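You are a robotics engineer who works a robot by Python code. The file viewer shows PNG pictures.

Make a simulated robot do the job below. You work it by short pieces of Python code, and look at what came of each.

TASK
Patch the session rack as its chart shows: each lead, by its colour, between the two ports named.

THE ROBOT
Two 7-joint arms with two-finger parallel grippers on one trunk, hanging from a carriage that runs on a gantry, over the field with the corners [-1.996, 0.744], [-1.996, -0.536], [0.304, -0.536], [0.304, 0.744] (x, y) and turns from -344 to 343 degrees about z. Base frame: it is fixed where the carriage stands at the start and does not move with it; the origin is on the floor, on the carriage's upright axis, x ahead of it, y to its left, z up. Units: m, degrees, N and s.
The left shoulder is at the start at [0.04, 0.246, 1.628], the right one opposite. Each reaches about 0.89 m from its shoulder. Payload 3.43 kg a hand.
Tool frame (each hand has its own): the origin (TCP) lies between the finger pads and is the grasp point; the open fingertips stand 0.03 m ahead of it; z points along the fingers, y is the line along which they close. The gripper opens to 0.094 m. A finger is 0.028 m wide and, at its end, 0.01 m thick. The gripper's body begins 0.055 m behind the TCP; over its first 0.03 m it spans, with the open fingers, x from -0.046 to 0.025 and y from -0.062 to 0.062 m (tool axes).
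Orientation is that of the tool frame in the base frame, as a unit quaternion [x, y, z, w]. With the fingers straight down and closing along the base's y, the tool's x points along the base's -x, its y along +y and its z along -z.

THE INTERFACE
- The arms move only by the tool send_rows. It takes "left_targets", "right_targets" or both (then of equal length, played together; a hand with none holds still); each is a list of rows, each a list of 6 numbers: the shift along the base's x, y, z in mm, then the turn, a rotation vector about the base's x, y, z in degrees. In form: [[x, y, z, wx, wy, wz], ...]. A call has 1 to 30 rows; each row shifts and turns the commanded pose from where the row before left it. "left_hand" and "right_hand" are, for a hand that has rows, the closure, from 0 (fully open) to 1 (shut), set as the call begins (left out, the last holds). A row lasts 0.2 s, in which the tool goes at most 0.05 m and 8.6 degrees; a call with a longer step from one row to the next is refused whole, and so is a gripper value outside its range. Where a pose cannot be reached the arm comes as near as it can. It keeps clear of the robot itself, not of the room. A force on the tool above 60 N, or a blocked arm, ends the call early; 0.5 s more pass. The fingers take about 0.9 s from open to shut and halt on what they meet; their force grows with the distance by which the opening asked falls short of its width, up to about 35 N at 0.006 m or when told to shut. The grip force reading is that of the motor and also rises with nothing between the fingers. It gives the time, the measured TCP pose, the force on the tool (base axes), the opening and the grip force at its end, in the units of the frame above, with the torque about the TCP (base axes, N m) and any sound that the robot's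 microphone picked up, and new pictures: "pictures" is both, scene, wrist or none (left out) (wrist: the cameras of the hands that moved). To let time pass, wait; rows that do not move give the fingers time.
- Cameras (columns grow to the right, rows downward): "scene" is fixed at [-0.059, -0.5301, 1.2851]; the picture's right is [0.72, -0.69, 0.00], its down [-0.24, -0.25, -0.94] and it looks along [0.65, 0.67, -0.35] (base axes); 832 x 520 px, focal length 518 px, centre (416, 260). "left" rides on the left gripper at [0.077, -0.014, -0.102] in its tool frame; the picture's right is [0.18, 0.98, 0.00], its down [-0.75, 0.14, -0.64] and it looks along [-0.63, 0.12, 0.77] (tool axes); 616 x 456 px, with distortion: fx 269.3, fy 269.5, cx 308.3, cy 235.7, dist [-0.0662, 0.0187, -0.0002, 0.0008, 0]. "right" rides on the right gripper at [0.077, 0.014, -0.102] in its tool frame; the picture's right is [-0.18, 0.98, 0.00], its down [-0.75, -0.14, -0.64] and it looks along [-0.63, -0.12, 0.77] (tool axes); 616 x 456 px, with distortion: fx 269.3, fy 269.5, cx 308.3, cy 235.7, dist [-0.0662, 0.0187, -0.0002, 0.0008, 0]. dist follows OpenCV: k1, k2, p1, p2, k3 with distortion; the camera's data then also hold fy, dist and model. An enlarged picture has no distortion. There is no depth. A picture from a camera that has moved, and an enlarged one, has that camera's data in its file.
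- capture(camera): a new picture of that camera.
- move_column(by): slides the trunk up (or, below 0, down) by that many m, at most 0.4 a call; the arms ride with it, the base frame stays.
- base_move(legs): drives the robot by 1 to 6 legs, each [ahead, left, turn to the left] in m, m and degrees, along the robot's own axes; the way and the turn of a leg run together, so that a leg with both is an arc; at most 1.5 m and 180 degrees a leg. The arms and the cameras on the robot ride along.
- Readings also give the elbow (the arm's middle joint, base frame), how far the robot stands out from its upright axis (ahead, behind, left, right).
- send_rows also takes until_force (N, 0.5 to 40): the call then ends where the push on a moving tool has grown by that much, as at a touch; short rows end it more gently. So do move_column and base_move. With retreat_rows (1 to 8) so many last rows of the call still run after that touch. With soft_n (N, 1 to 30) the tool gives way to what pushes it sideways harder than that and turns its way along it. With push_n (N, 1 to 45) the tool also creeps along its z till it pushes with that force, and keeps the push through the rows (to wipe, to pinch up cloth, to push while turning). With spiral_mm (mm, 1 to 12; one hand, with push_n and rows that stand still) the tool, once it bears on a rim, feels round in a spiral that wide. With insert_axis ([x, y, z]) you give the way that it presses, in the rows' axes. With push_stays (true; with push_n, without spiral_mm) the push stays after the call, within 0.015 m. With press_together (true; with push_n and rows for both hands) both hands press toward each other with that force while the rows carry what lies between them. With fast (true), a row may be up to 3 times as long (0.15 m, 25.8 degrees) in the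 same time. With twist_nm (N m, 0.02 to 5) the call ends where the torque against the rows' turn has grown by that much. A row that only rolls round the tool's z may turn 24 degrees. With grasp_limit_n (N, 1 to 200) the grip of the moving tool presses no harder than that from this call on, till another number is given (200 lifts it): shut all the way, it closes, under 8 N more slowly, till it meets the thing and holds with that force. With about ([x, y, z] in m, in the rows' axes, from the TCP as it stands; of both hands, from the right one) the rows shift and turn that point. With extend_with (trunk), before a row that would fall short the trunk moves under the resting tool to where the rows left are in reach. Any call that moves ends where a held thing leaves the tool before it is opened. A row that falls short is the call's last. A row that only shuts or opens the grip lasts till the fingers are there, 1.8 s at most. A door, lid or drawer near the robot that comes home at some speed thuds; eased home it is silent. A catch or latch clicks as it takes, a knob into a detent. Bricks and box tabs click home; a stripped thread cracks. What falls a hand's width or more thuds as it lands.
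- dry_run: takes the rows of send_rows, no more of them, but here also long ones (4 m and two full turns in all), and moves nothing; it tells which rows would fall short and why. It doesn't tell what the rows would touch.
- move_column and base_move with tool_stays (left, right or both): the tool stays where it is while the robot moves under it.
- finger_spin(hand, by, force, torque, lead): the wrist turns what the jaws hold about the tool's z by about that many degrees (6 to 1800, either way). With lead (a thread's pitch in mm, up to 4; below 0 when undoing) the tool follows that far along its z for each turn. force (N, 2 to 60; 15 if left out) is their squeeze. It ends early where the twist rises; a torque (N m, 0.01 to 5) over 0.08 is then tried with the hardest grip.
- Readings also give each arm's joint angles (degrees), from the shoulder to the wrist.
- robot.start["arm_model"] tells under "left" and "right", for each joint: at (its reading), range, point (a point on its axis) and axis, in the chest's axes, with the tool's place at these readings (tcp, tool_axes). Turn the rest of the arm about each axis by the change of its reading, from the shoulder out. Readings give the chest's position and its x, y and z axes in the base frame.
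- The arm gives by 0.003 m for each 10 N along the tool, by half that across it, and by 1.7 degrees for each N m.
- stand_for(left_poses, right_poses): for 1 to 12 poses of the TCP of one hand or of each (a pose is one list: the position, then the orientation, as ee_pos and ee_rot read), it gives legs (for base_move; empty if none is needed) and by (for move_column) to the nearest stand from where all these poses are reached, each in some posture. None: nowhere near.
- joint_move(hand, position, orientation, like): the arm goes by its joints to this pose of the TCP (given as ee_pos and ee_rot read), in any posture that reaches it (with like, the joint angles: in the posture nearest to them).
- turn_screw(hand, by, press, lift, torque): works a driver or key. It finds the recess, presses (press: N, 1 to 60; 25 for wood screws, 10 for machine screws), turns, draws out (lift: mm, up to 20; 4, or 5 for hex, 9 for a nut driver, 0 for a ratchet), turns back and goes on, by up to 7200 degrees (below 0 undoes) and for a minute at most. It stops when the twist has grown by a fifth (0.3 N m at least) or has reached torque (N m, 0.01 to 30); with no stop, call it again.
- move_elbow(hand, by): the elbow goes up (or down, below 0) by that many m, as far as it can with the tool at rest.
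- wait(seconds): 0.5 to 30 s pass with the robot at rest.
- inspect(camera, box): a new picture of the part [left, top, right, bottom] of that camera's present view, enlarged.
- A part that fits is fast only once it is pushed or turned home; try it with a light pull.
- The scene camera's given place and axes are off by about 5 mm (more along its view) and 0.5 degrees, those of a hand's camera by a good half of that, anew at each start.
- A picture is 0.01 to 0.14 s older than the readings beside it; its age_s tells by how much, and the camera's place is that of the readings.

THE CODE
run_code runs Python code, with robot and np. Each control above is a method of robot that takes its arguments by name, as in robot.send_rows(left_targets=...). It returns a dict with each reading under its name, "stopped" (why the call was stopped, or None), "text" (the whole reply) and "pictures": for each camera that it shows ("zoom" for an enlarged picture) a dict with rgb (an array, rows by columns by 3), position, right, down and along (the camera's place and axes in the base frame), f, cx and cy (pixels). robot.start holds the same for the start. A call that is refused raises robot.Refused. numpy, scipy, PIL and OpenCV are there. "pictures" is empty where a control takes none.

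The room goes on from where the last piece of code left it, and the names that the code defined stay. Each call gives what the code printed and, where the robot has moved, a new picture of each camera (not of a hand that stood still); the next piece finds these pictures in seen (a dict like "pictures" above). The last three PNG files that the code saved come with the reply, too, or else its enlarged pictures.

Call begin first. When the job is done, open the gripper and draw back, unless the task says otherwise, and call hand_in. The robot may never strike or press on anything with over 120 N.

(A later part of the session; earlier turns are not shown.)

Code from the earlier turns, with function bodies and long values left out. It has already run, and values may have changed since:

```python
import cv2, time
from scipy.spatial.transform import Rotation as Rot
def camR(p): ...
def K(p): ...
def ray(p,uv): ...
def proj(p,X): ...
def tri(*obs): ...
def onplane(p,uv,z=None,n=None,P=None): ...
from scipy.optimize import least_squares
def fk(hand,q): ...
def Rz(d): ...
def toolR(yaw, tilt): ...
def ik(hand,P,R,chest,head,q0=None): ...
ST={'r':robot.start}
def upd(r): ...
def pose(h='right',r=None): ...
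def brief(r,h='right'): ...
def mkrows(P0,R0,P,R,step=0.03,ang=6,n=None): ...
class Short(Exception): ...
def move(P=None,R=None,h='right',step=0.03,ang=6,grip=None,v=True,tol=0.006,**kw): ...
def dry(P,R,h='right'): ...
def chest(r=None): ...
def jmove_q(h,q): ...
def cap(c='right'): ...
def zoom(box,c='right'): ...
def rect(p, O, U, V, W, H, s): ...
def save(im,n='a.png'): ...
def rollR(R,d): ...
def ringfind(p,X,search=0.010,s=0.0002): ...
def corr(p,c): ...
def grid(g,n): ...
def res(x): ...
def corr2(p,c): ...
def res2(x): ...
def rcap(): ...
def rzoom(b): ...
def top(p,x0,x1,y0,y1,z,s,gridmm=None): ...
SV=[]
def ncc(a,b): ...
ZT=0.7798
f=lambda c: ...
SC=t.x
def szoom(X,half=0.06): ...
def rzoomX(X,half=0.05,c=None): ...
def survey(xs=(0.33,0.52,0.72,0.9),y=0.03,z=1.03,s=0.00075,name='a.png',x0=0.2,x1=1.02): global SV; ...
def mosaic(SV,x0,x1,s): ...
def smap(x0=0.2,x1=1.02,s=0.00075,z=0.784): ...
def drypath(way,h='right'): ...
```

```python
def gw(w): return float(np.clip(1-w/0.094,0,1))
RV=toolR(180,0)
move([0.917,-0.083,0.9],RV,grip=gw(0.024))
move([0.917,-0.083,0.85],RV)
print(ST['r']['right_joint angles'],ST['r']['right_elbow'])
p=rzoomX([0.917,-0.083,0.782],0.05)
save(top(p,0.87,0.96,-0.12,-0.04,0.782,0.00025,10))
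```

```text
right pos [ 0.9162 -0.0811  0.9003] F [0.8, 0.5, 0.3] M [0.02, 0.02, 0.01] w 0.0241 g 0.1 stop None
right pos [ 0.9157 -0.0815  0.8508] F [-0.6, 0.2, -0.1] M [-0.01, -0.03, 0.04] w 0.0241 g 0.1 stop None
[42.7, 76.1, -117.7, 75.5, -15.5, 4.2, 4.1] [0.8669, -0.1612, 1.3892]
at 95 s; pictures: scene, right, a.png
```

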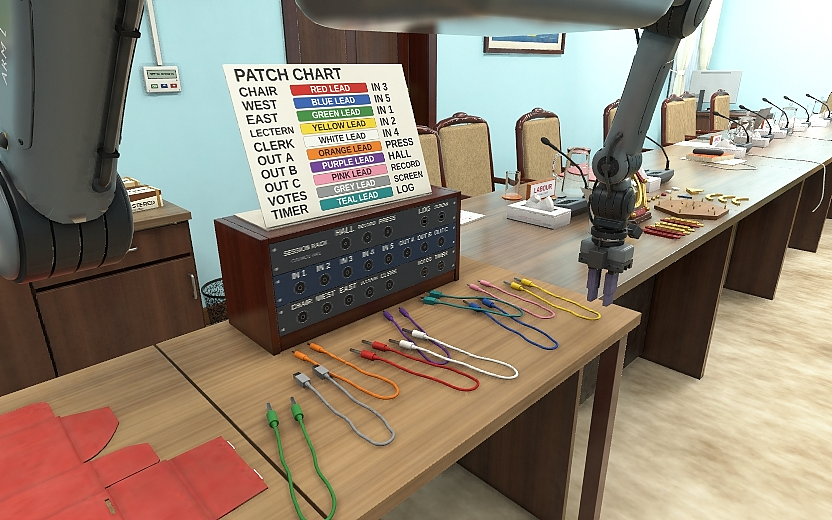

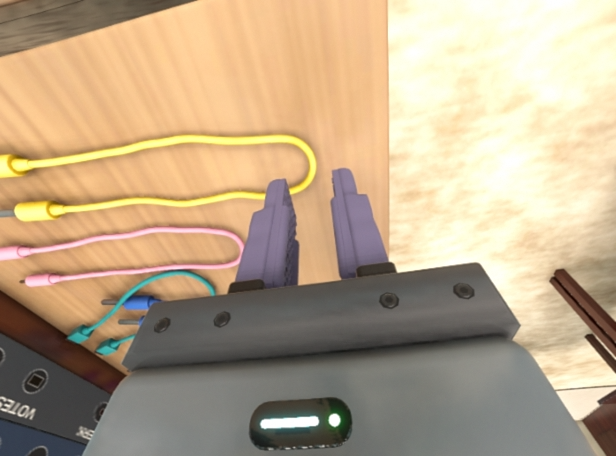

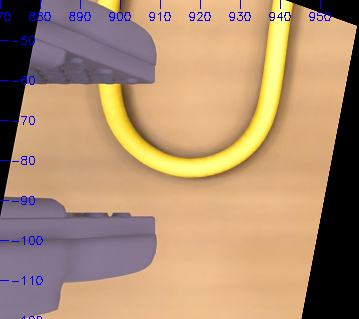

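```python
def fine(P,R,h='right',tol=0.0006,n=3,**kw):
    r=move(P,R,h=h,v=False,**kw)
    for i in range(n):
        P0,R0=pose(h)
        if np.linalg.norm(P0-P)<tol and np.linalg.norm(Rot.from_matrix(R@R0.T).as_rotvec(degrees=True))<0.4:break
        r=move(P,R,h=h,v=False)
    return r
def grip(c,h='right',**kw):
    r=upd(robot.send_rows(**{h+'_targets':[[0]*6],h+'_hand':float(c)},**kw));return r
fine([0.918,-0.079,0.825],RV);brief(ST['r'])
r=move([0.918,-0.079,0.8108],RV,step=0.004,until_force=4)
r=grip(1.0,grasp_limit_n=20);brief(r)
move([0.918,-0.06,0.87],RV,step=0.015,v=False)
move([0.918,0.03,1.0],RV,step=0.02,v=False)
move([0.918,0.11,1.06],RV,step=0.02,v=False)
move([0.918,0.11,1.12],RV,step=0.015)
upd(robot.wait(seconds=1.5));brief(ST['r'])
```

```text
right pos [ 0.9187 -0.0799  0.824 ] F [-0.1, 0.7, -1.0] M [0.0, -0.02, 0.0] w 0.0241 g 0.1 stop None
right pos [ 0.9172 -0.0788  0.8109] F [0.1, 0.1, -0.5] M [-0.02, -0.01, 0.0] w 0.0241 g 0.1 stop None
right pos [ 0.9176 -0.0789  0.8108] F [0.4, 0.1, -0.6] M [0.02, 0.01, 0.0] w 0.0037 g 35.0 stop None
right pos [0.9198 0.1061 1.121 ] F [-0.7, 0.7, -0.7] M [0.01, 0.01, 0.0] w 0.0039 g 21.8 stop None
right pos [0.9196 0.1063 1.1209] F [0.0, 0.2, -1.0] M [0.02, 0.0, -0.02] w 0.0039 g 21.6 stop None
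at 108 s; pictures: scene, right
```

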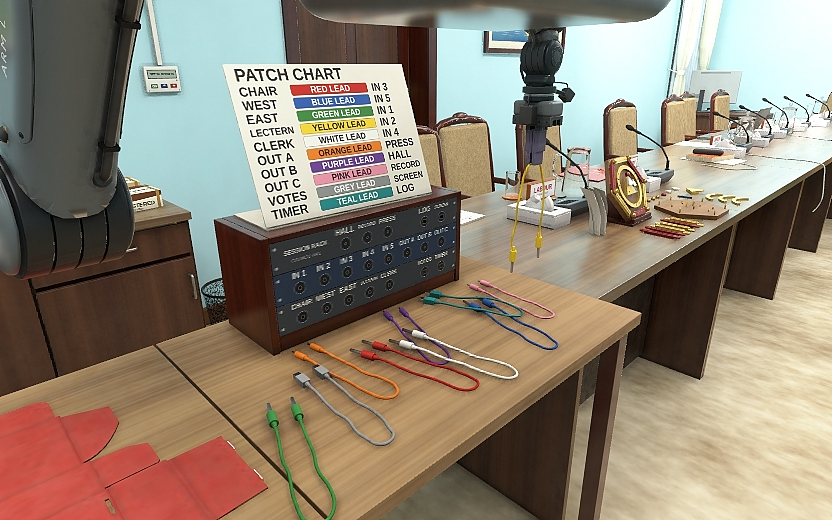

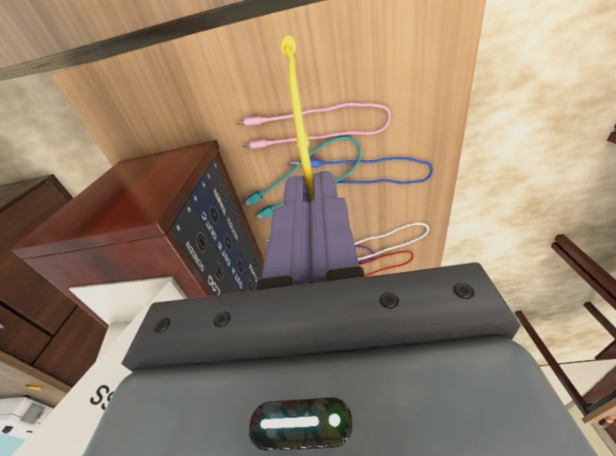

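```python
move([0.68,0.12,1.12],RV,step=0.015)
upd(robot.wait(seconds=2))
p=szoom([0.68,0.12,0.94],0.3)
im=rect(p,[0.55,0.125,1.15],[1,0,0],[0,0,-1],260,380,0.001);save(cv2.resize(im,None,fx=1.5,fy=1.5))
```

```text
right pos [0.6781 0.122  1.12  ] F [-0.9, -0.4, -0.2] M [-0.02, 0.0, -0.04] w 0.0039 g 21.5 stop None
at 118 s; pictures: scene, right, a.png
```

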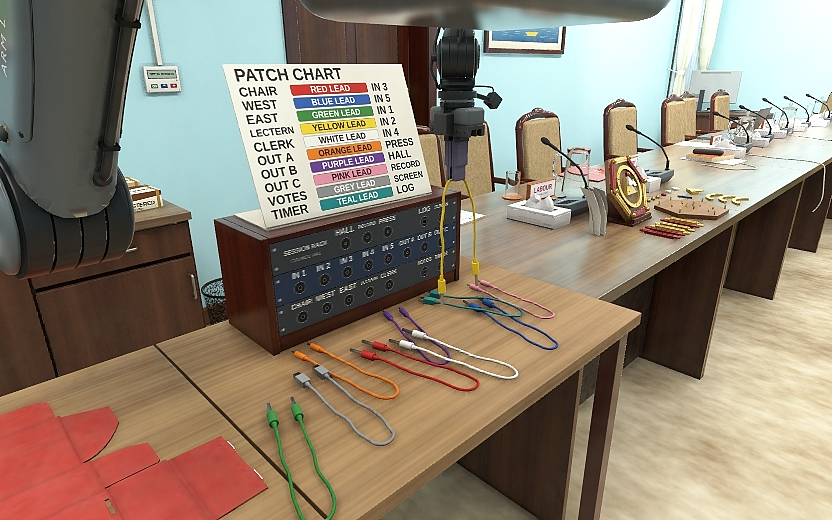

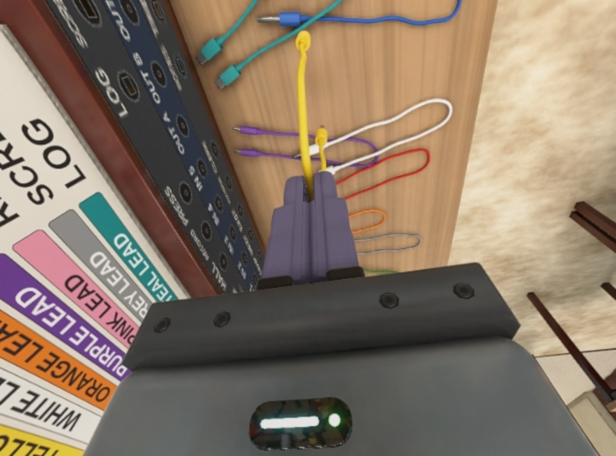

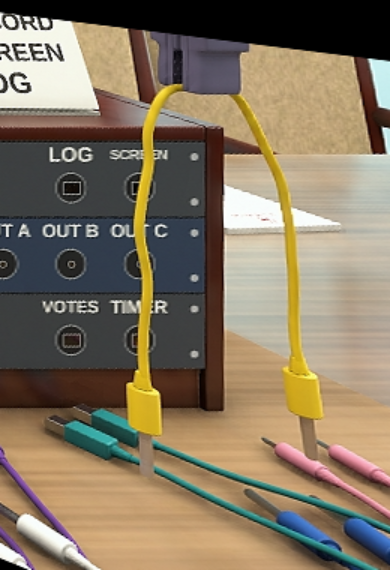

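```python
def path(way,h='right',step=0.02,ang=6,**kw):
    P0,R0=pose(h);rows=[]
    for P,R in way:
        rows+=mkrows(P0,R0,P,R,step,ang);P0,R0=np.array(P,float),R
    for i in range(0,len(rows),30):
        r=upd(robot.send_rows(**{h+'_targets':rows[i:i+30]},**kw))
        if r['stopped'] or 'out of reach' in r['text']:
            print(r['text']);raise Short()
    return r
def layarc(x,ytip,L,R,zend=0.813):
    way=[]
    for a in np.radians([0,12,24,36,48,60,72,82,90]):
        way.append(([x,ytip-L*np.sin(a),max(zend,ZT+0.031+L*np.cos(a))],R))
    return way
move([0.67,0.165,1.10],RV,step=0.01);upd(robot.wait(seconds=1))
path(layarc(0.67,0.165,0.257,RV),step=0.015)
r=grip(gw(0.02));brief(r)
move([0.67,-0.092,0.9],RV)
move([0.85,-0.05,1.0],RV)
save(smap())
```

```text
right pos [0.67   0.1649 1.0991] F [-0.1, -1.0, -0.1] M [0.02, 0.01, -0.01] w 0.0039 g 21.8 stop None
right pos [ 0.6682 -0.0932  0.813 ] F [-0.7, -0.3, 0.1] M [-0.01, 0.03, 0.03] w 0.0199 g 0.2 stop None
right pos [ 0.672  -0.092   0.9034] F [0.4, -0.2, -0.8] M [0.01, 0.01, 0.03] w 0.0199 g 0.1 stop None
right pos [ 0.8467 -0.0473  0.9969] F [1.0, 0.4, -0.4] M [0.03, 0.01, -0.01] w 0.0199 g 0.0 stop None
at 136 s; pictures: scene, right, a.png
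```

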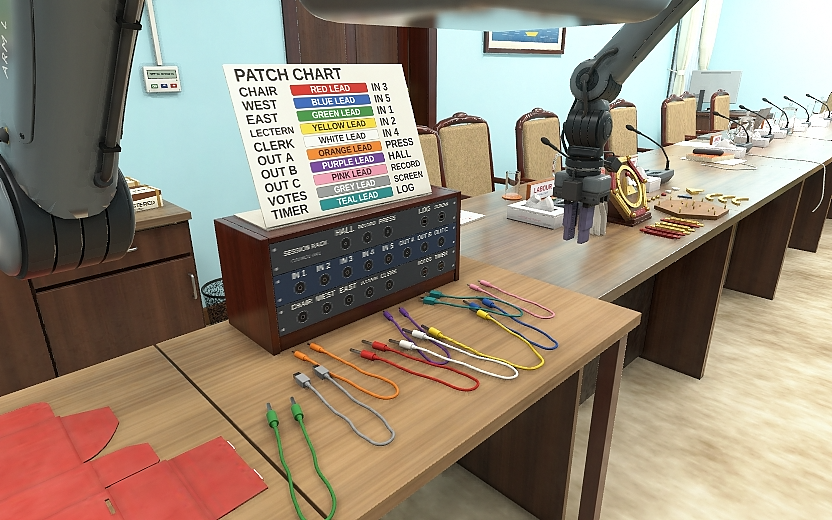

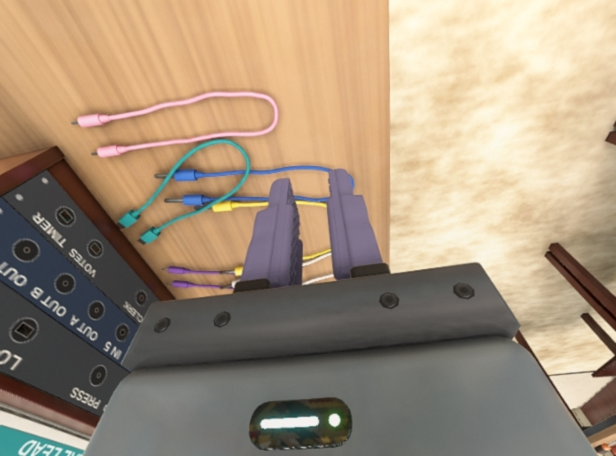

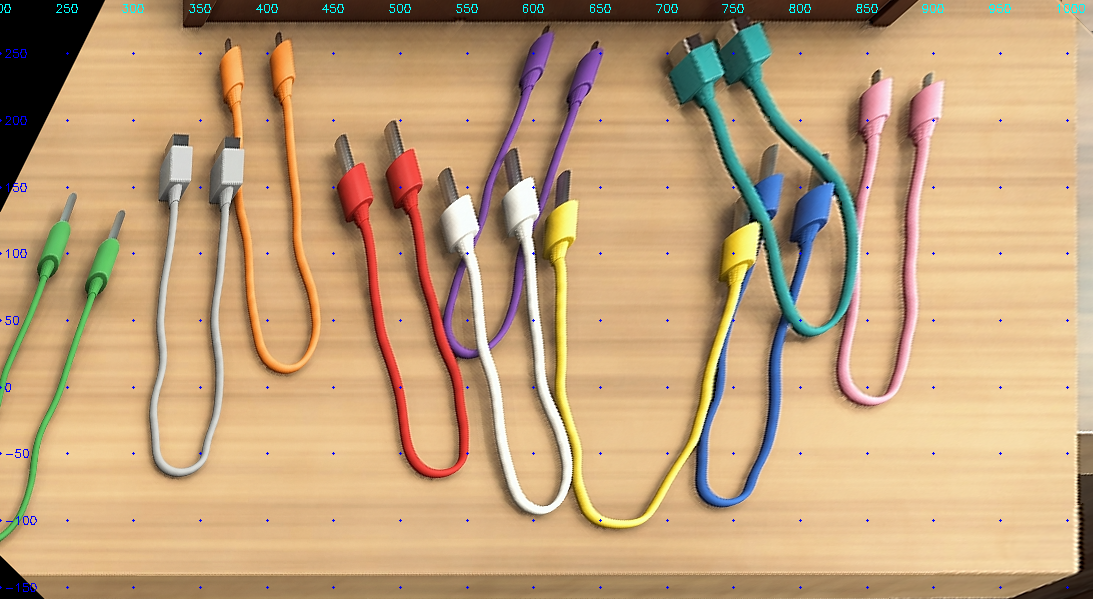

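```python
R2=toolR(140,0)
ok=drypath([([0.415,0.014,0.9],RV),([0.415,0.014,0.811],RV),([0.40,0.1,1.0],RV),([0.39,0.19,1.11],RV),([0.45,0.12,1.12],RV),([0.93,0.12,1.12],RV),([0.93,0.15,1.06],R2),([0.93,-0.09,0.815],RV)])
if ok:
    move([0.415,0.014,0.92],RV,grip=gw(0.024));move([0.415,0.014,0.85],RV)
    p=rzoomX([0.415,0.014,0.782],0.05)
    save(top(p,0.37,0.46,-0.02,0.06,0.782,0.00025,10))
```

```text
21 every row is in reach
right pos [0.4174 0.0127 0.9193] F [-0.2, -0.3, 0.1] M [0.02, 0.03, 0.02] w 0.024 g 0.2 stop None
right pos [0.4142 0.0149 0.8505] F [-0.1, 0.1, -0.1] M [-0.04, 0.02, -0.03] w 0.024 g 0.0 stop None
at 140 s; pictures: scene, right, a.png
```

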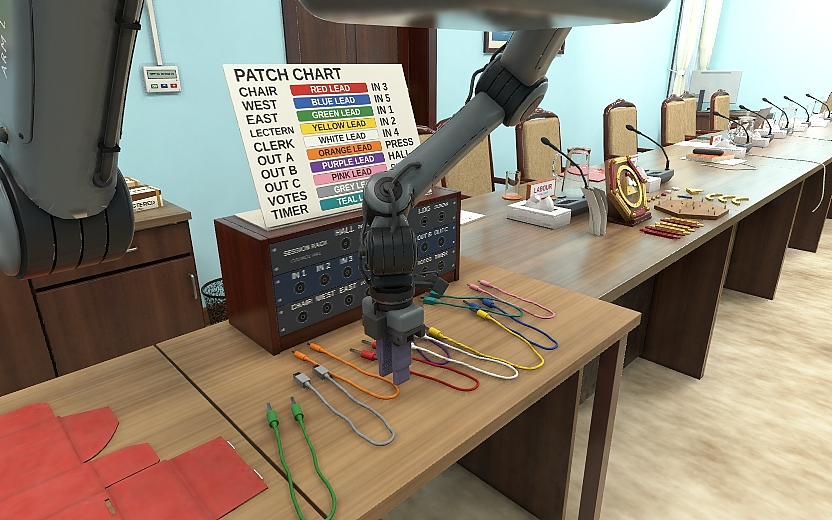

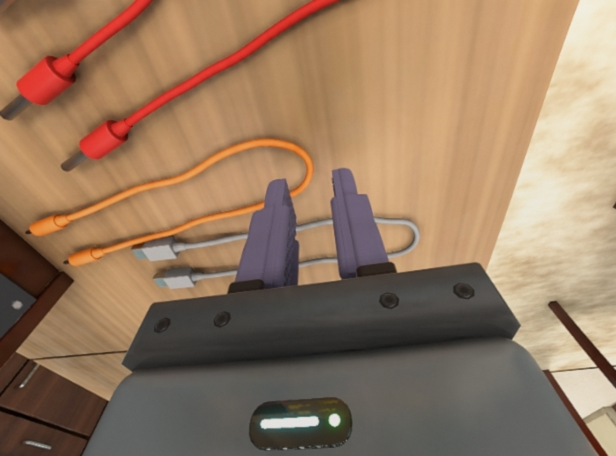

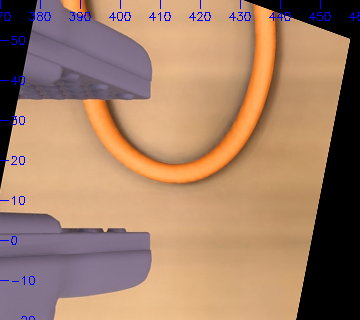

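```python
def pinch(x,y,R):
    fine([x,y,0.825],R,tol=0.001)
    r=move([x,y,0.8106],R,step=0.004,until_force=4,v=False)
    r=grip(1.0,grasp_limit_n=20);brief(r)
pinch(0.414,0.021,RV)
path([([0.414,0.03,0.87],RV),([0.41,0.09,0.98],RV),([0.405,0.17,1.05],RV),([0.405,0.17,1.11],RV),([0.45,0.13,1.11],RV),([0.93,0.13,1.11],RV)],step=0.018)
upd(robot.wait(seconds=2));brief(ST['r'])
p=szoom([0.93,0.13,0.94],0.3)
im=rect(p,[0.8,0.13,1.15],[1,0,0],[0,0,-1],260,380,0.001);save(cv2.resize(im,None,fx=1.5,fy=1.5))
```

```text
right pos [0.414  0.0211 0.8104] F [0.9, 0.2, -0.1] M [0.02, -0.03, 0.0] w 0.0042 g 22.2 stop None
right pos [0.93   0.1294 1.1102] F [0.4, 0.3, 0.0] M [-0.03, -0.03, 0.01] w 0.0041 g 21.4 stop None
at 159 s; pictures: scene, right, a.png
```

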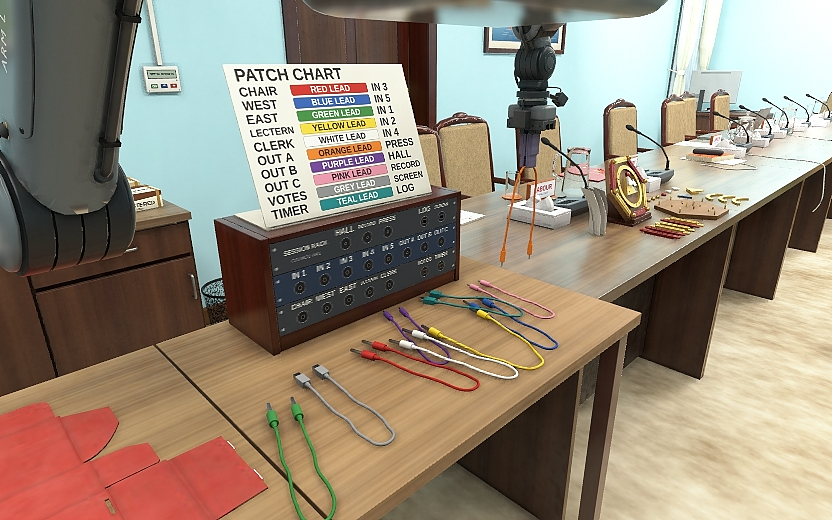

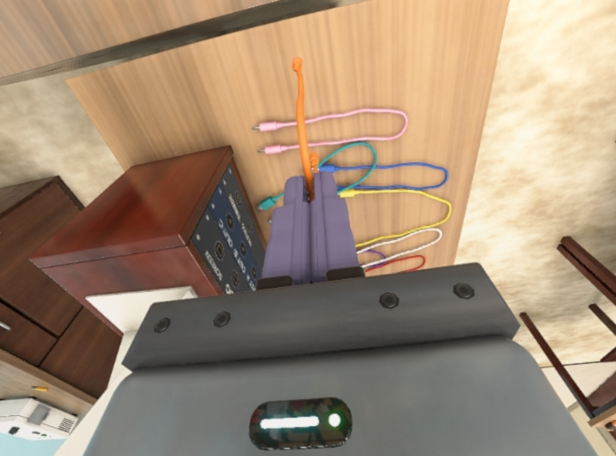

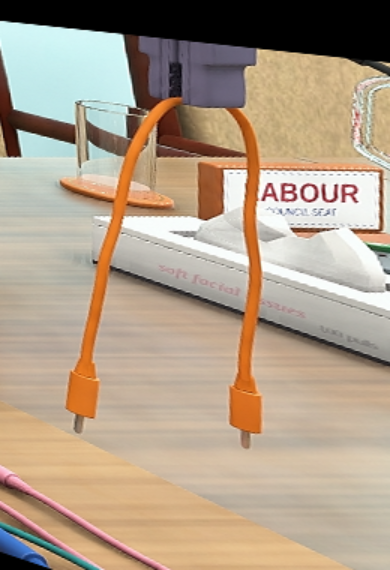

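```python
R3=toolR(238,0)
way=[([0.953,0.21,1.08],R3)]+layarc(0.95,0.205,0.228,R3)
if drypath(way[:2]+way[5:6]+way[-1:]):
    path(way[:1],step=0.012,ang=4);upd(robot.wait(seconds=1.5))
    path(way[1:],step=0.015)
    brief(ST['r'])
```

```text
7 every row is in reach
right pos [ 0.9502 -0.0196  0.8121] F [0.5, 0.6, 0.9] M [-0.01, 0.01, -0.01] w 0.0041 g 21.3 stop None
at 175 s; pictures: scene, right
```

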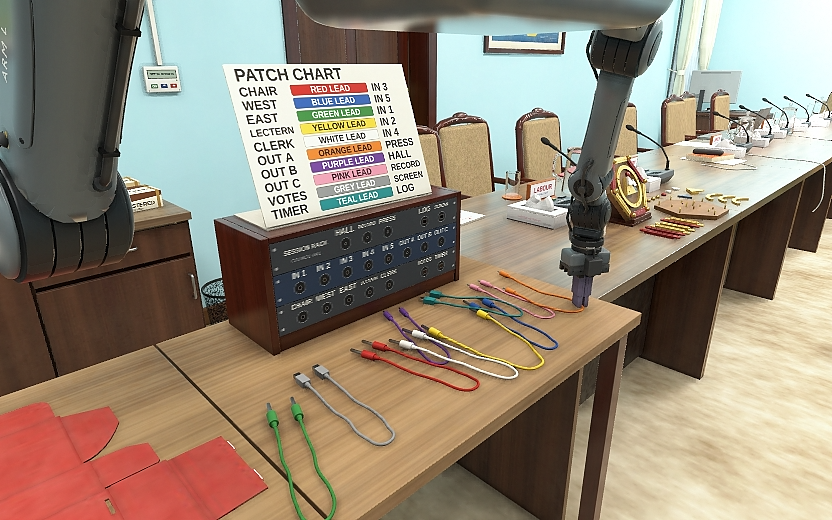

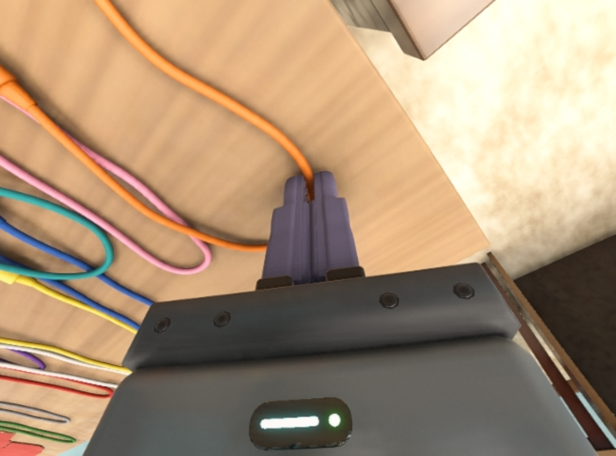

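```python
R4=toolR(190,0)
path([([0.955,-0.065,0.813],R4)],step=0.006,ang=5)
grip(gw(0.02));move([0.955,-0.065,0.92],R4,v=False)
move([0.75,0.0,1.0],toolR(130,10),v=False)
move([0.6,0.05,0.97],toolR(90,20),v=False,grip=gw(0.05))
print(ST['r']['right_joint angles'],ST['r']['right_elbow'])
move([0.47,0.17,0.90],toolR(100,10))
pA=rzoomX([0.46,0.145,0.787],0.05)
move([0.47,0.15,0.87],toolR(100,40))
pB=rzoomX([0.46,0.145,0.787],0.05)
print(ST['r']['right_joint angles'],ST['r']['right_elbow'])
save(pA['rgb'],'a.png');save(pB['rgb'],'b.png')
```

```text
[41.7, 69.8, -96.1, 121.6, -23.9, -47.9, 109.1] [0.8534, -0.1306, 1.37]
right pos [0.4702 0.1679 0.903 ] F [0.2, 0.0, 0.1] M [0.0, 0.01, -0.02] w 0.0502 g 0.1 stop None
right pos [0.4712 0.1513 0.8685] F [-0.2, 0.2, -0.1] M [-0.02, 0.02, 0.0] w 0.0502 g 0.2 stop None
[44.0, 38.9, -116.1, 92.2, 20.8, -45.6, 85.0] [0.7384, -0.035, 1.2654]
at 187 s; pictures: scene, right, a.png, b.png
```

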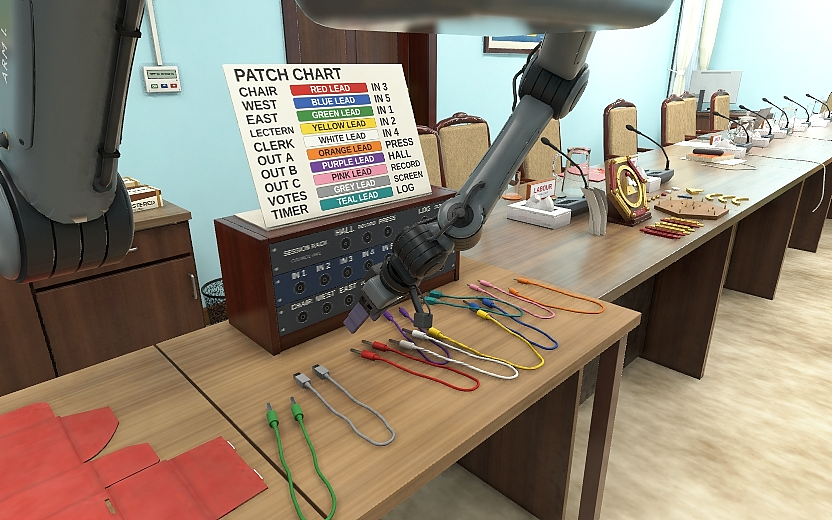

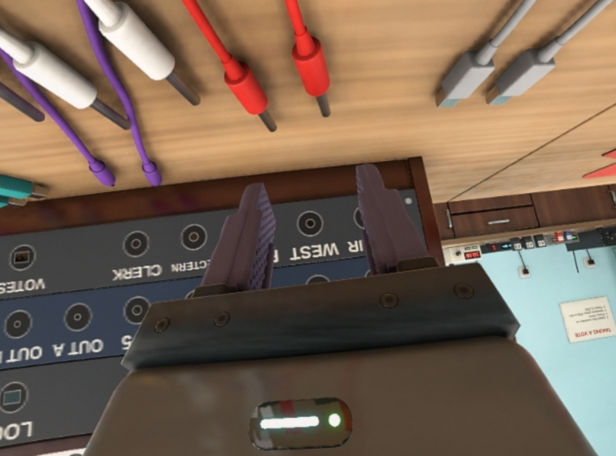

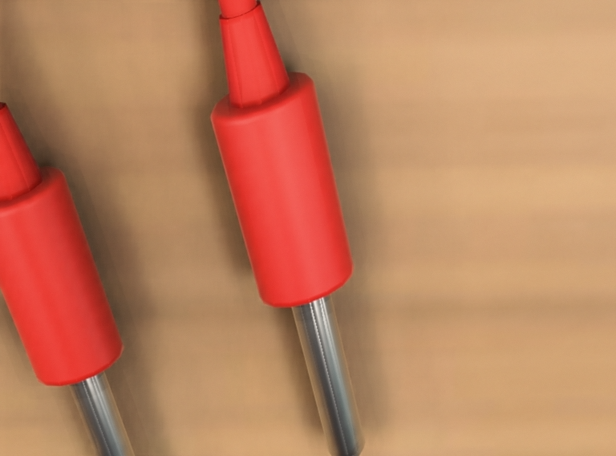

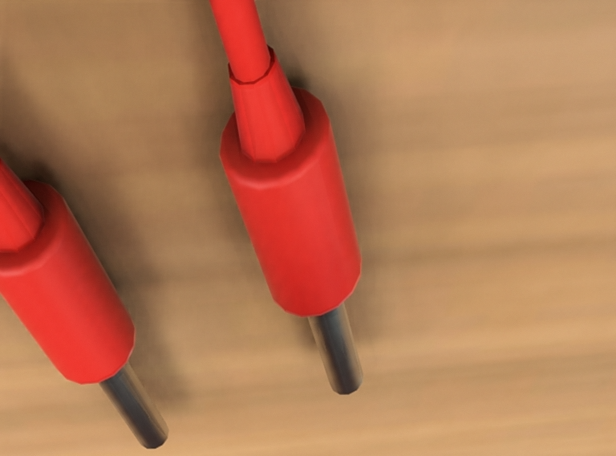

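```python
from scipy.ndimage import map_coordinates
DIM={'L':dict(r=0.00725,lb=0.026,rs=0.003175,ls=0.030),'S':dict(r=0.00585,lb=0.026,rs=0.00175,ls=0.014),'U':dict(w=0.008,r=0.006,lb=0.026,ws=0.006,rs=0.004,ls=0.0125)}
KIND=dict(red='L',blue='L',green='L',yellow='L',white='L',orange='S',purple='S',pink='S',grey='U',teal='U')
def circ(s,r,n=36):
    t=np.linspace(0,2*np.pi,n,endpoint=False);return np.c_[np.full(n,s),r*np.cos(t),r*np.sin(t)]
def rrect(s,w,h,c):
    return np.array([[s,a*(w-c+c*np.cos(t)),b*(h-c+c*np.sin(t))] for a in(1,-1) for b in(1,-1) for t in np.linspace(0,np.pi/2,3)])
def parts(k,D=None):
    D=D or DIM[k];e=0.0008
    if k=='U':
        body=np.vstack([rrect(s,D['w']-d,D['r']-d,0.001) for s,d in((0,e),(-e,0),(-D['lb']+e,0),(-D['lb'],e))])
        sh=np.vstack([rrect(s,D['ws']-d,D['rs']-d,0.0005) for s,d in((0,0),(D['ls']-0.0005,0),(D['ls'],0.0005))])
    else:
        body=np.vstack([circ(s,D['r']-d) for s,d in((0,e),(-e,0),(-D['lb']+e,0),(-D['lb'],e))])
        c=D['rs']*D.get('tr',0.7)
        sh=np.vstack([circ(0,D['rs'])]+[circ(D['ls']-c+c*np.sin(t),D['rs']-c+c*np.cos(t)) for t in np.linspace(0,np.pi/2,4)])
    rel=np.vstack([circ(-D['lb'],0.0042),circ(-D['lb']-0.012,0.0028)])
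    return [body,rel,sh]
def plugR(yaw,pitch=0,roll=0): return Rot.from_euler('ZYX',[yaw,-pitch,roll],degrees=True).as_matrix()
def pproj(p,X):
    c=(X-p['position'])@camR(p).T;return np.c_[c[:,0]/c[:,2]*p['f']+p['cx'],c[:,1]/c[:,2]*p['f']+p['cy']]
def fingers(p):
    # convex pieces of the right hand's fingers in base frame
    P,R=p['tp'];w=p.get('w',0.094)/2;out=[]
    for sg in(1,-1):
        for z0,z1,t in((0.008,0.03,0.011),(-0.06,0.01,0.017)):
            out.append(np.array([[x,sg*y,z] for x in(-0.0148,0.0148) for y in(w-0.0003,w+t) for z in(z0,z1+0.0005)])@R.T+P)
    return out
def inhull(H,uv,m=0):
    return np.array([cv2.pointPolygonTest(H,(float(a),float(b)),True)>-m for a,b in uv],bool)
def contour(p,k,O,R,D=None,ds=5,occ=True):
    Ps=parts(k,D);hs=[];out=[]
    for X in Ps:
        uv=pproj(p,X@R.T+O).astype(np.float32);i=cv2.convexHull(uv,returnPoints=False)[:,0];hs.append((uv[i],X[i]))
    FH=[cv2.convexHull(pproj(p,F).astype(np.float32)) for F in fingers(p)] if occ else []
    for j,(uv,X) in enumerate(hs):
        uvn=np.roll(uv,-1,0);Xn=np.roll(X,-1,0);L=np.linalg.norm(uvn-uv,axis=1);cs=np.r_[0,np.cumsum(L)]
        ss=np.arange(0,cs[-1],ds);ii=np.clip(np.searchsorted(cs,ss,'right')-1,0,len(L)-1);f=((ss-cs[ii])/np.maximum(L[ii],1e-9))[:,None]
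        Xs=X[ii]*(1-f)+Xn[ii]*f;us=pproj(p,Xs@R.T+O);t=(uvn-uv)[ii]/np.maximum(L[ii],1e-9)[:,None];n=np.c_[t[:,1],-t[:,0]]
        n*=np.sign(((us-uv.mean(0))*n).sum(1))[:,None]
        keep=np.ones(len(us),bool)
        for j2 in range(3):
            if j2!=j and not(j==0 and j2==2):keep&=~inhull(hs[j2][0],us,2)
        for H in FH:keep&=~inhull(H,us,3)
        h,w=p['rgb'].shape[:2];keep&=(us[:,0]>3)&(us[:,0]<w-4)&(us[:,1]>3)&(us[:,1]<h-4)
        out+=[(Xs[i],us[i],n[i],j) for i in np.nonzero(keep)[0]]
    return out
def lab(p):
    if 'lab' not in p:p['lab']=cv2.GaussianBlur(cv2.cvtColor(p['rgb'].astype(np.float32)/255,cv2.COLOR_RGB2Lab),(0,0),1.0)*np.array([0.6,1,1],np.float32)
    return p['lab']
def edges(p,C,w):
    us=np.array([c[1] for c in C]);n=np.array([c[2] for c in C]);t=np.arange(-w-2,w+2.01,0.5)
    q=us[:,None]+n[:,None]*t[None,:,None];L=lab(p)
    v=np.stack([map_coordinates(L[...,c],[q[...,1],q[...,0]],order=1,mode='nearest') for c in range(3)],-1)
    g=np.linalg.norm(v[:,8:]-v[:,:-8],axis=2)*0.5+np.linalg.norm(v[:,6:-2]-v[:,2:-6],axis=2);tt=t[4:-4]
    i=(g*np.exp(-0.5*(tt/(w*1.0))**2)).argmax(1);return tt[i],g[np.arange(len(i)),i]
def fitplug(views,k,x0,free,prior=None,ws=(2.5,1.8,1.2,0.8,0.5,0.4),D=None,use=(0,1,2)):
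    # x=[X,Y,Z,yaw,pitch,roll]; ws: search half-widths in mm
    x=np.array(x0,float);x0=x.copy();free=list(free);sc=np.array([1e-3]*3+[1.]*3)
    for wmm in ws:
        dat=[]
        for p in views:
            ppm=p['f']/np.linalg.norm(x[:3]-p['position'])/1000
            C=[c for c in contour(p,k,x[:3],plugR(*x[3:]),D,ds=max(2,ppm*0.6)) if c[3] in use]
            if len(C)<5:continue
            d,g=edges(p,C,max(2,int(round(wmm*ppm))));n=np.array([c[2] for c in C])
            dat.append((p,np.array([c[0] for c in C]),np.array([c[1] for c in C])+n*d[:,None],n,np.clip(g/15,0,1),ppm))
        def f(v):
            y=x.copy();y[free]=v;R=plugR(*y[3:])
            e=[((pproj(p,X@R.T+y[:3])-tg)*n).sum(1)/ppm*wt for p,X,tg,n,wt,ppm in dat]
            if prior is not None:e.append(np.repeat(((y-x0)/sc/np.array(prior))[free]*0.15,4))
            return np.concatenate(e)
        s=least_squares(f,x[free],loss='cauchy',f_scale=max(0.15,wmm*0.3),x_scale=sc[free]);x[free]=s.x
    return x,float(np.median(abs(s.fun))),len(s.fun)
def overlay(p,k,x,extra=None,flip=True,D=None):
    im=p['rgb'].copy()
    for X,u,n,j in contour(p,k,x[:3],plugR(*x[3:]),D,ds=6):cv2.circle(im,(int(round(u[0])),int(round(u[1]))),1,(0,255,0),-1)
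    for X in (extra if extra is not None else []):
        u=pproj(p,np.atleast_2d(X))[0];cv2.drawMarker(im,(int(round(u[0])),int(round(u[1]))),(255,0,255),cv2.MARKER_CROSS,9,1)
    return np.ascontiguousarray(im[::-1,::-1]) if (flip and p['cam']!='scene') else im
_z=zoom
def zoom(box,c='right'):
    p=_z(box,c);p['w']=ST['r']['right_gripper_width'];return p
pA['w']=pB['w']=0.05
x0=[0.4585,0.154,ZT+0.00725,104,0,0]
for V in ([pA],[pB]):print(fitplug(V,'L',x0,[0,1,3]))
x,e,n=fitplug([pA,pB],'L',x0,[0,1,2,3,4]);print(x,e,n)
xa=fitplug([pA],'L',x0,[0,1,3])[0];xb=fitplug([pB],'L',x0,[0,1,3])[0]
save(np.hstack([overlay(pA,'L',xa),overlay(pB,'L',xb)]))
```

```text
(array([  0.4599,   0.1526,   0.7871, 105.4968,   0.    ,   0.    ]), 0.10074110977656585, 297)
(array([  0.4588,   0.1525,   0.7871, 105.9477,   0.    ,   0.    ]), 0.08882539759722541, 267)
[  0.459    0.1531   0.7859 106.7931   1.6682   0.    ] 0.06878241913871938 573
at 187 s; pictures: a.png
```

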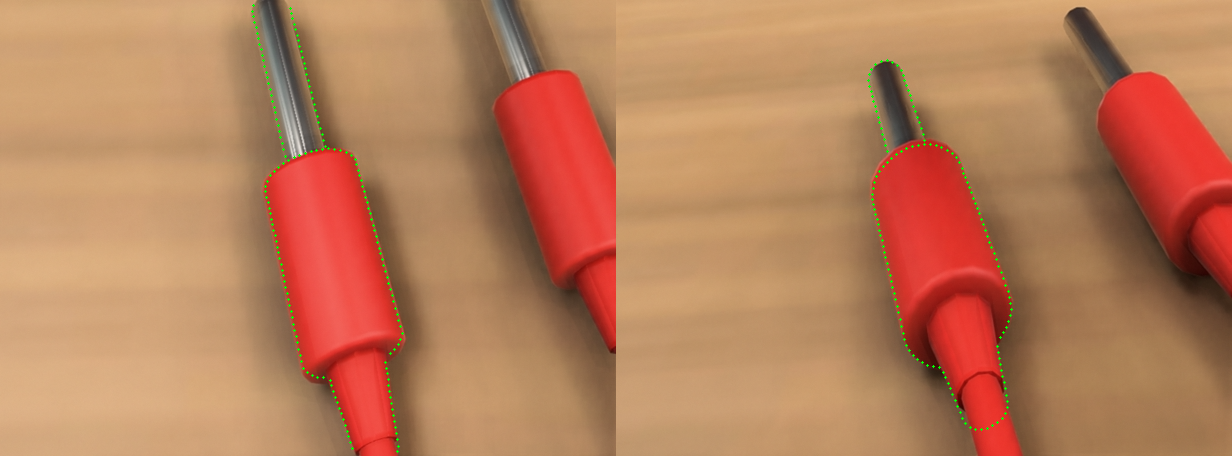

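```python
_parts=parts
def fitdims(views,k,xs,keys):
    D=dict(DIM[k])
    for it in range(4):
        xs=[fitplug([p],k,np.r_[x[:2],ZT+D['r'],x[3:]],[0,1,3],ws=(0.8,0.5),D=D)[0] for p,x in zip(views,xs)];dat=[]
        for p,x in zip(views,xs):
            ppm=p['f']/np.linalg.norm(x[:3]-p['position'])/1000
            C=[c for c in contour(p,k,x[:3],plugR(*x[3:]),D,ds=3) if c[3]!=1];d,g=edges(p,C,int(1.0*ppm));n=np.array([c[2] for c in C])
            dat.append((p,np.array([c[0] for c in C]),np.array([c[1] for c in C])+n*d[:,None],n,np.clip(g/15,0,1),ppm,np.array([c[3] for c in C])))
        def f(v):
            E=dict(D);E.update(zip(keys,v[:len(keys)]));e=[]
            for i,(p,X,tg,n,wt,ppm,j) in enumerate(dat):
                y=xs[i].copy();y[[0,1,3]]+=v[len(keys)+3*i:][:3]*[1,1,1000];y[2]=ZT+E['r']
                sb=[E['lb']/D['lb'],E.get('w',E['r'])/D.get('w',D['r']),E['r']/D['r']];ss=[E['ls']/D['ls'],E.get('ws',E['rs'])/D.get('ws',D['rs']),E['rs']/D['rs']]
                Y=X*np.where(j[:,None]==0,sb,ss)
                e.append(((pproj(p,Y@plugR(*y[3:]).T+y[:3])-tg)*n).sum(1)/ppm*wt)
            return np.concatenate(e)
        s=least_squares(f,np.r_[[D[a] for a in keys],np.zeros(3*len(views))],loss='soft_l1',f_scale=0.2,x_scale=1e-3);D.update(zip(keys,s.x))
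    print({a:round(b*1000,2) for a,b in D.items()},np.median(abs(s.fun)),xs);return D,xs
move([0.47,0.14,0.88],toolR(100,0),v=False);pC=rzoomX([0.459,0.153,0.787],0.06)
move([0.47,0.15,0.87],toolR(100,40),v=False)
D,xs=fitdims([pA,pB,pC],'L',[xa,xb,xa],['lb','r','ls','rs'])
save(np.hstack([overlay(pC,'L',xs[2],D=D),overlay(pB,'L',xs[1],D=D)]))
```

```text
{'r': np.float64(7.46), 'lb': np.float64(26.71), 'rs': np.float64(2.02), 'ls': np.float64(30.3)} 0.06011060260494397 [array([  0.4598,   0.1525,   0.7873, 105.7418,   0.    ,   0.    ]), array([  0.4586,   0.1531,   0.7873, 105.9863,   0.    ,   0.    ]), array([  0.4586,   0.1534,   0.7873, 105.9833,   0.    ,   0.    ])]
at 191 s; pictures: scene, a.png
```

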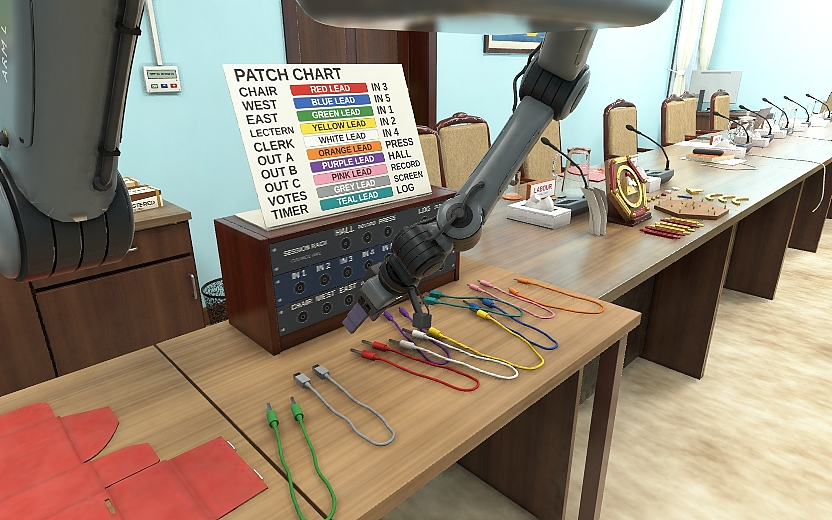

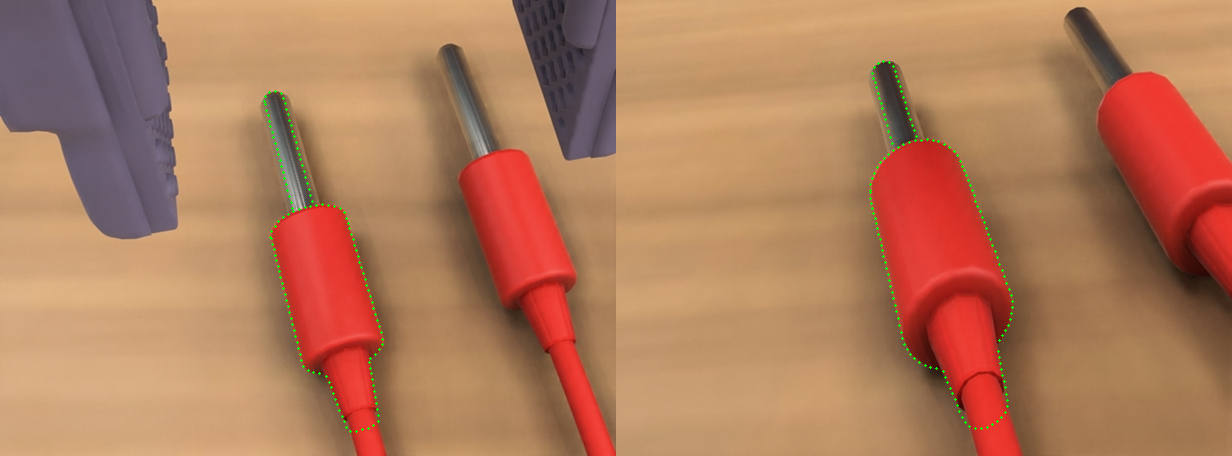

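```python
DIM['L'].update(r=0.00745,lb=0.0267,ls=0.030)
TILT=40
def grasp_pose(x,k,tilt=None,sc=-0.0232,clr=0.0009):
    R=toolR(x[3],tilt or TILT);a=plugR(x[3])[:,0]
    c=np.array([x[0],x[1],ZT+clr])+a*sc
    return c-R@np.array([0.014,0,0.03]),R
def setH(x):
    P,R=pose();ST['H']=(R.T@(np.array(x[:3])-P),R.T@plugR(*x[3:]))
def held(tp=None):
    P,R=tp or pose();O=P+R@ST['H'][0];e=Rot.from_matrix(R@ST['H'][1]).as_euler('ZYX',degrees=True)
    return np.r_[O,e[0],-e[1],e[2]]
def pick(x,k,extra=0.008,tilt=None,sc=-0.0232,show=True):
    D=DIM[k];w=2*D.get('w',D['r'])+extra
    P,R=grasp_pose(x,k,tilt,sc)
    fine(P+[0,0,0.022],R,tol=0.001,grip=gw(w))
    p=rzoomX(x[:3],0.035);x1,e,n=fitplug([p],k,x,[0,1,3],ws=(1.8,1.2,0.8,0.5),use=(0,1));print('refit',x1,round(e,2))
    if np.linalg.norm(x1[:2]-x[:2])>0.004 or abs(x1[3]-x[3])>5:save(overlay(p,k,x1));raise Short('refit far')
    P,R=grasp_pose(x1,k,tilt,sc);fine(P+[0,0,0.018],R,tol=0.0007,n=2)
    P0=pose()[0];r=move(np.r_[P0[:2],P[2]],pose()[1],step=0.004,until_force=3,v=False)
    if r['stopped'] and pose()[0][2]>P[2]+0.002:print('early touch',pose()[0][2]-P[2]);raise Short()
    print('off',(pose()[0]-P)*1000)
    r=grip(1.0,grasp_limit_n=200);r=grip(1.0);brief(r)
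    p=rzoomX(x1[:3],0.03);x2,e,n=fitplug([p],k,x1,[0,1,3],ws=(1.5,1.0,0.6,0.4));print('gripped',x2,round(e,2),n)
    setH(x2);ST['k']=k;ST['pg']=p;return overlay(p,k,x2)
xr=np.r_[np.mean(xs,0)]
im1=pick(xr,'L')
move(pose()[0]+[0,0,0.04],step=0.01)
x=held();p=rzoomX(x[:3],0.03);im2=overlay(p,'L',x)
ps=szoom(x[:3],0.07)
save(np.hstack([im1,im2]));save(overlay(ps,'L',x),'b.png')
```

```text
refit [  0.4579   0.1542   0.7873 106.112    0.       0.    ] 0.13
off [-0.446  -1.4497  0.2196]
right pos [0.4671 0.1238 0.8128] F [0.2, 0.5, 0.1] M [-0.03, -0.02, 0.02] w 0.0136 g 34.8 stop None
gripped [  0.4588   0.1536   0.7873 106.4552   0.       0.    ] 0.05 66
right pos [0.4661 0.1234 0.8534] F [-0.6, -0.7, -0.2] M [-0.02, 0.01, 0.01] w 0.0136 g 35.0 stop None
at 201 s; pictures: scene, right, a.png, b.png
```

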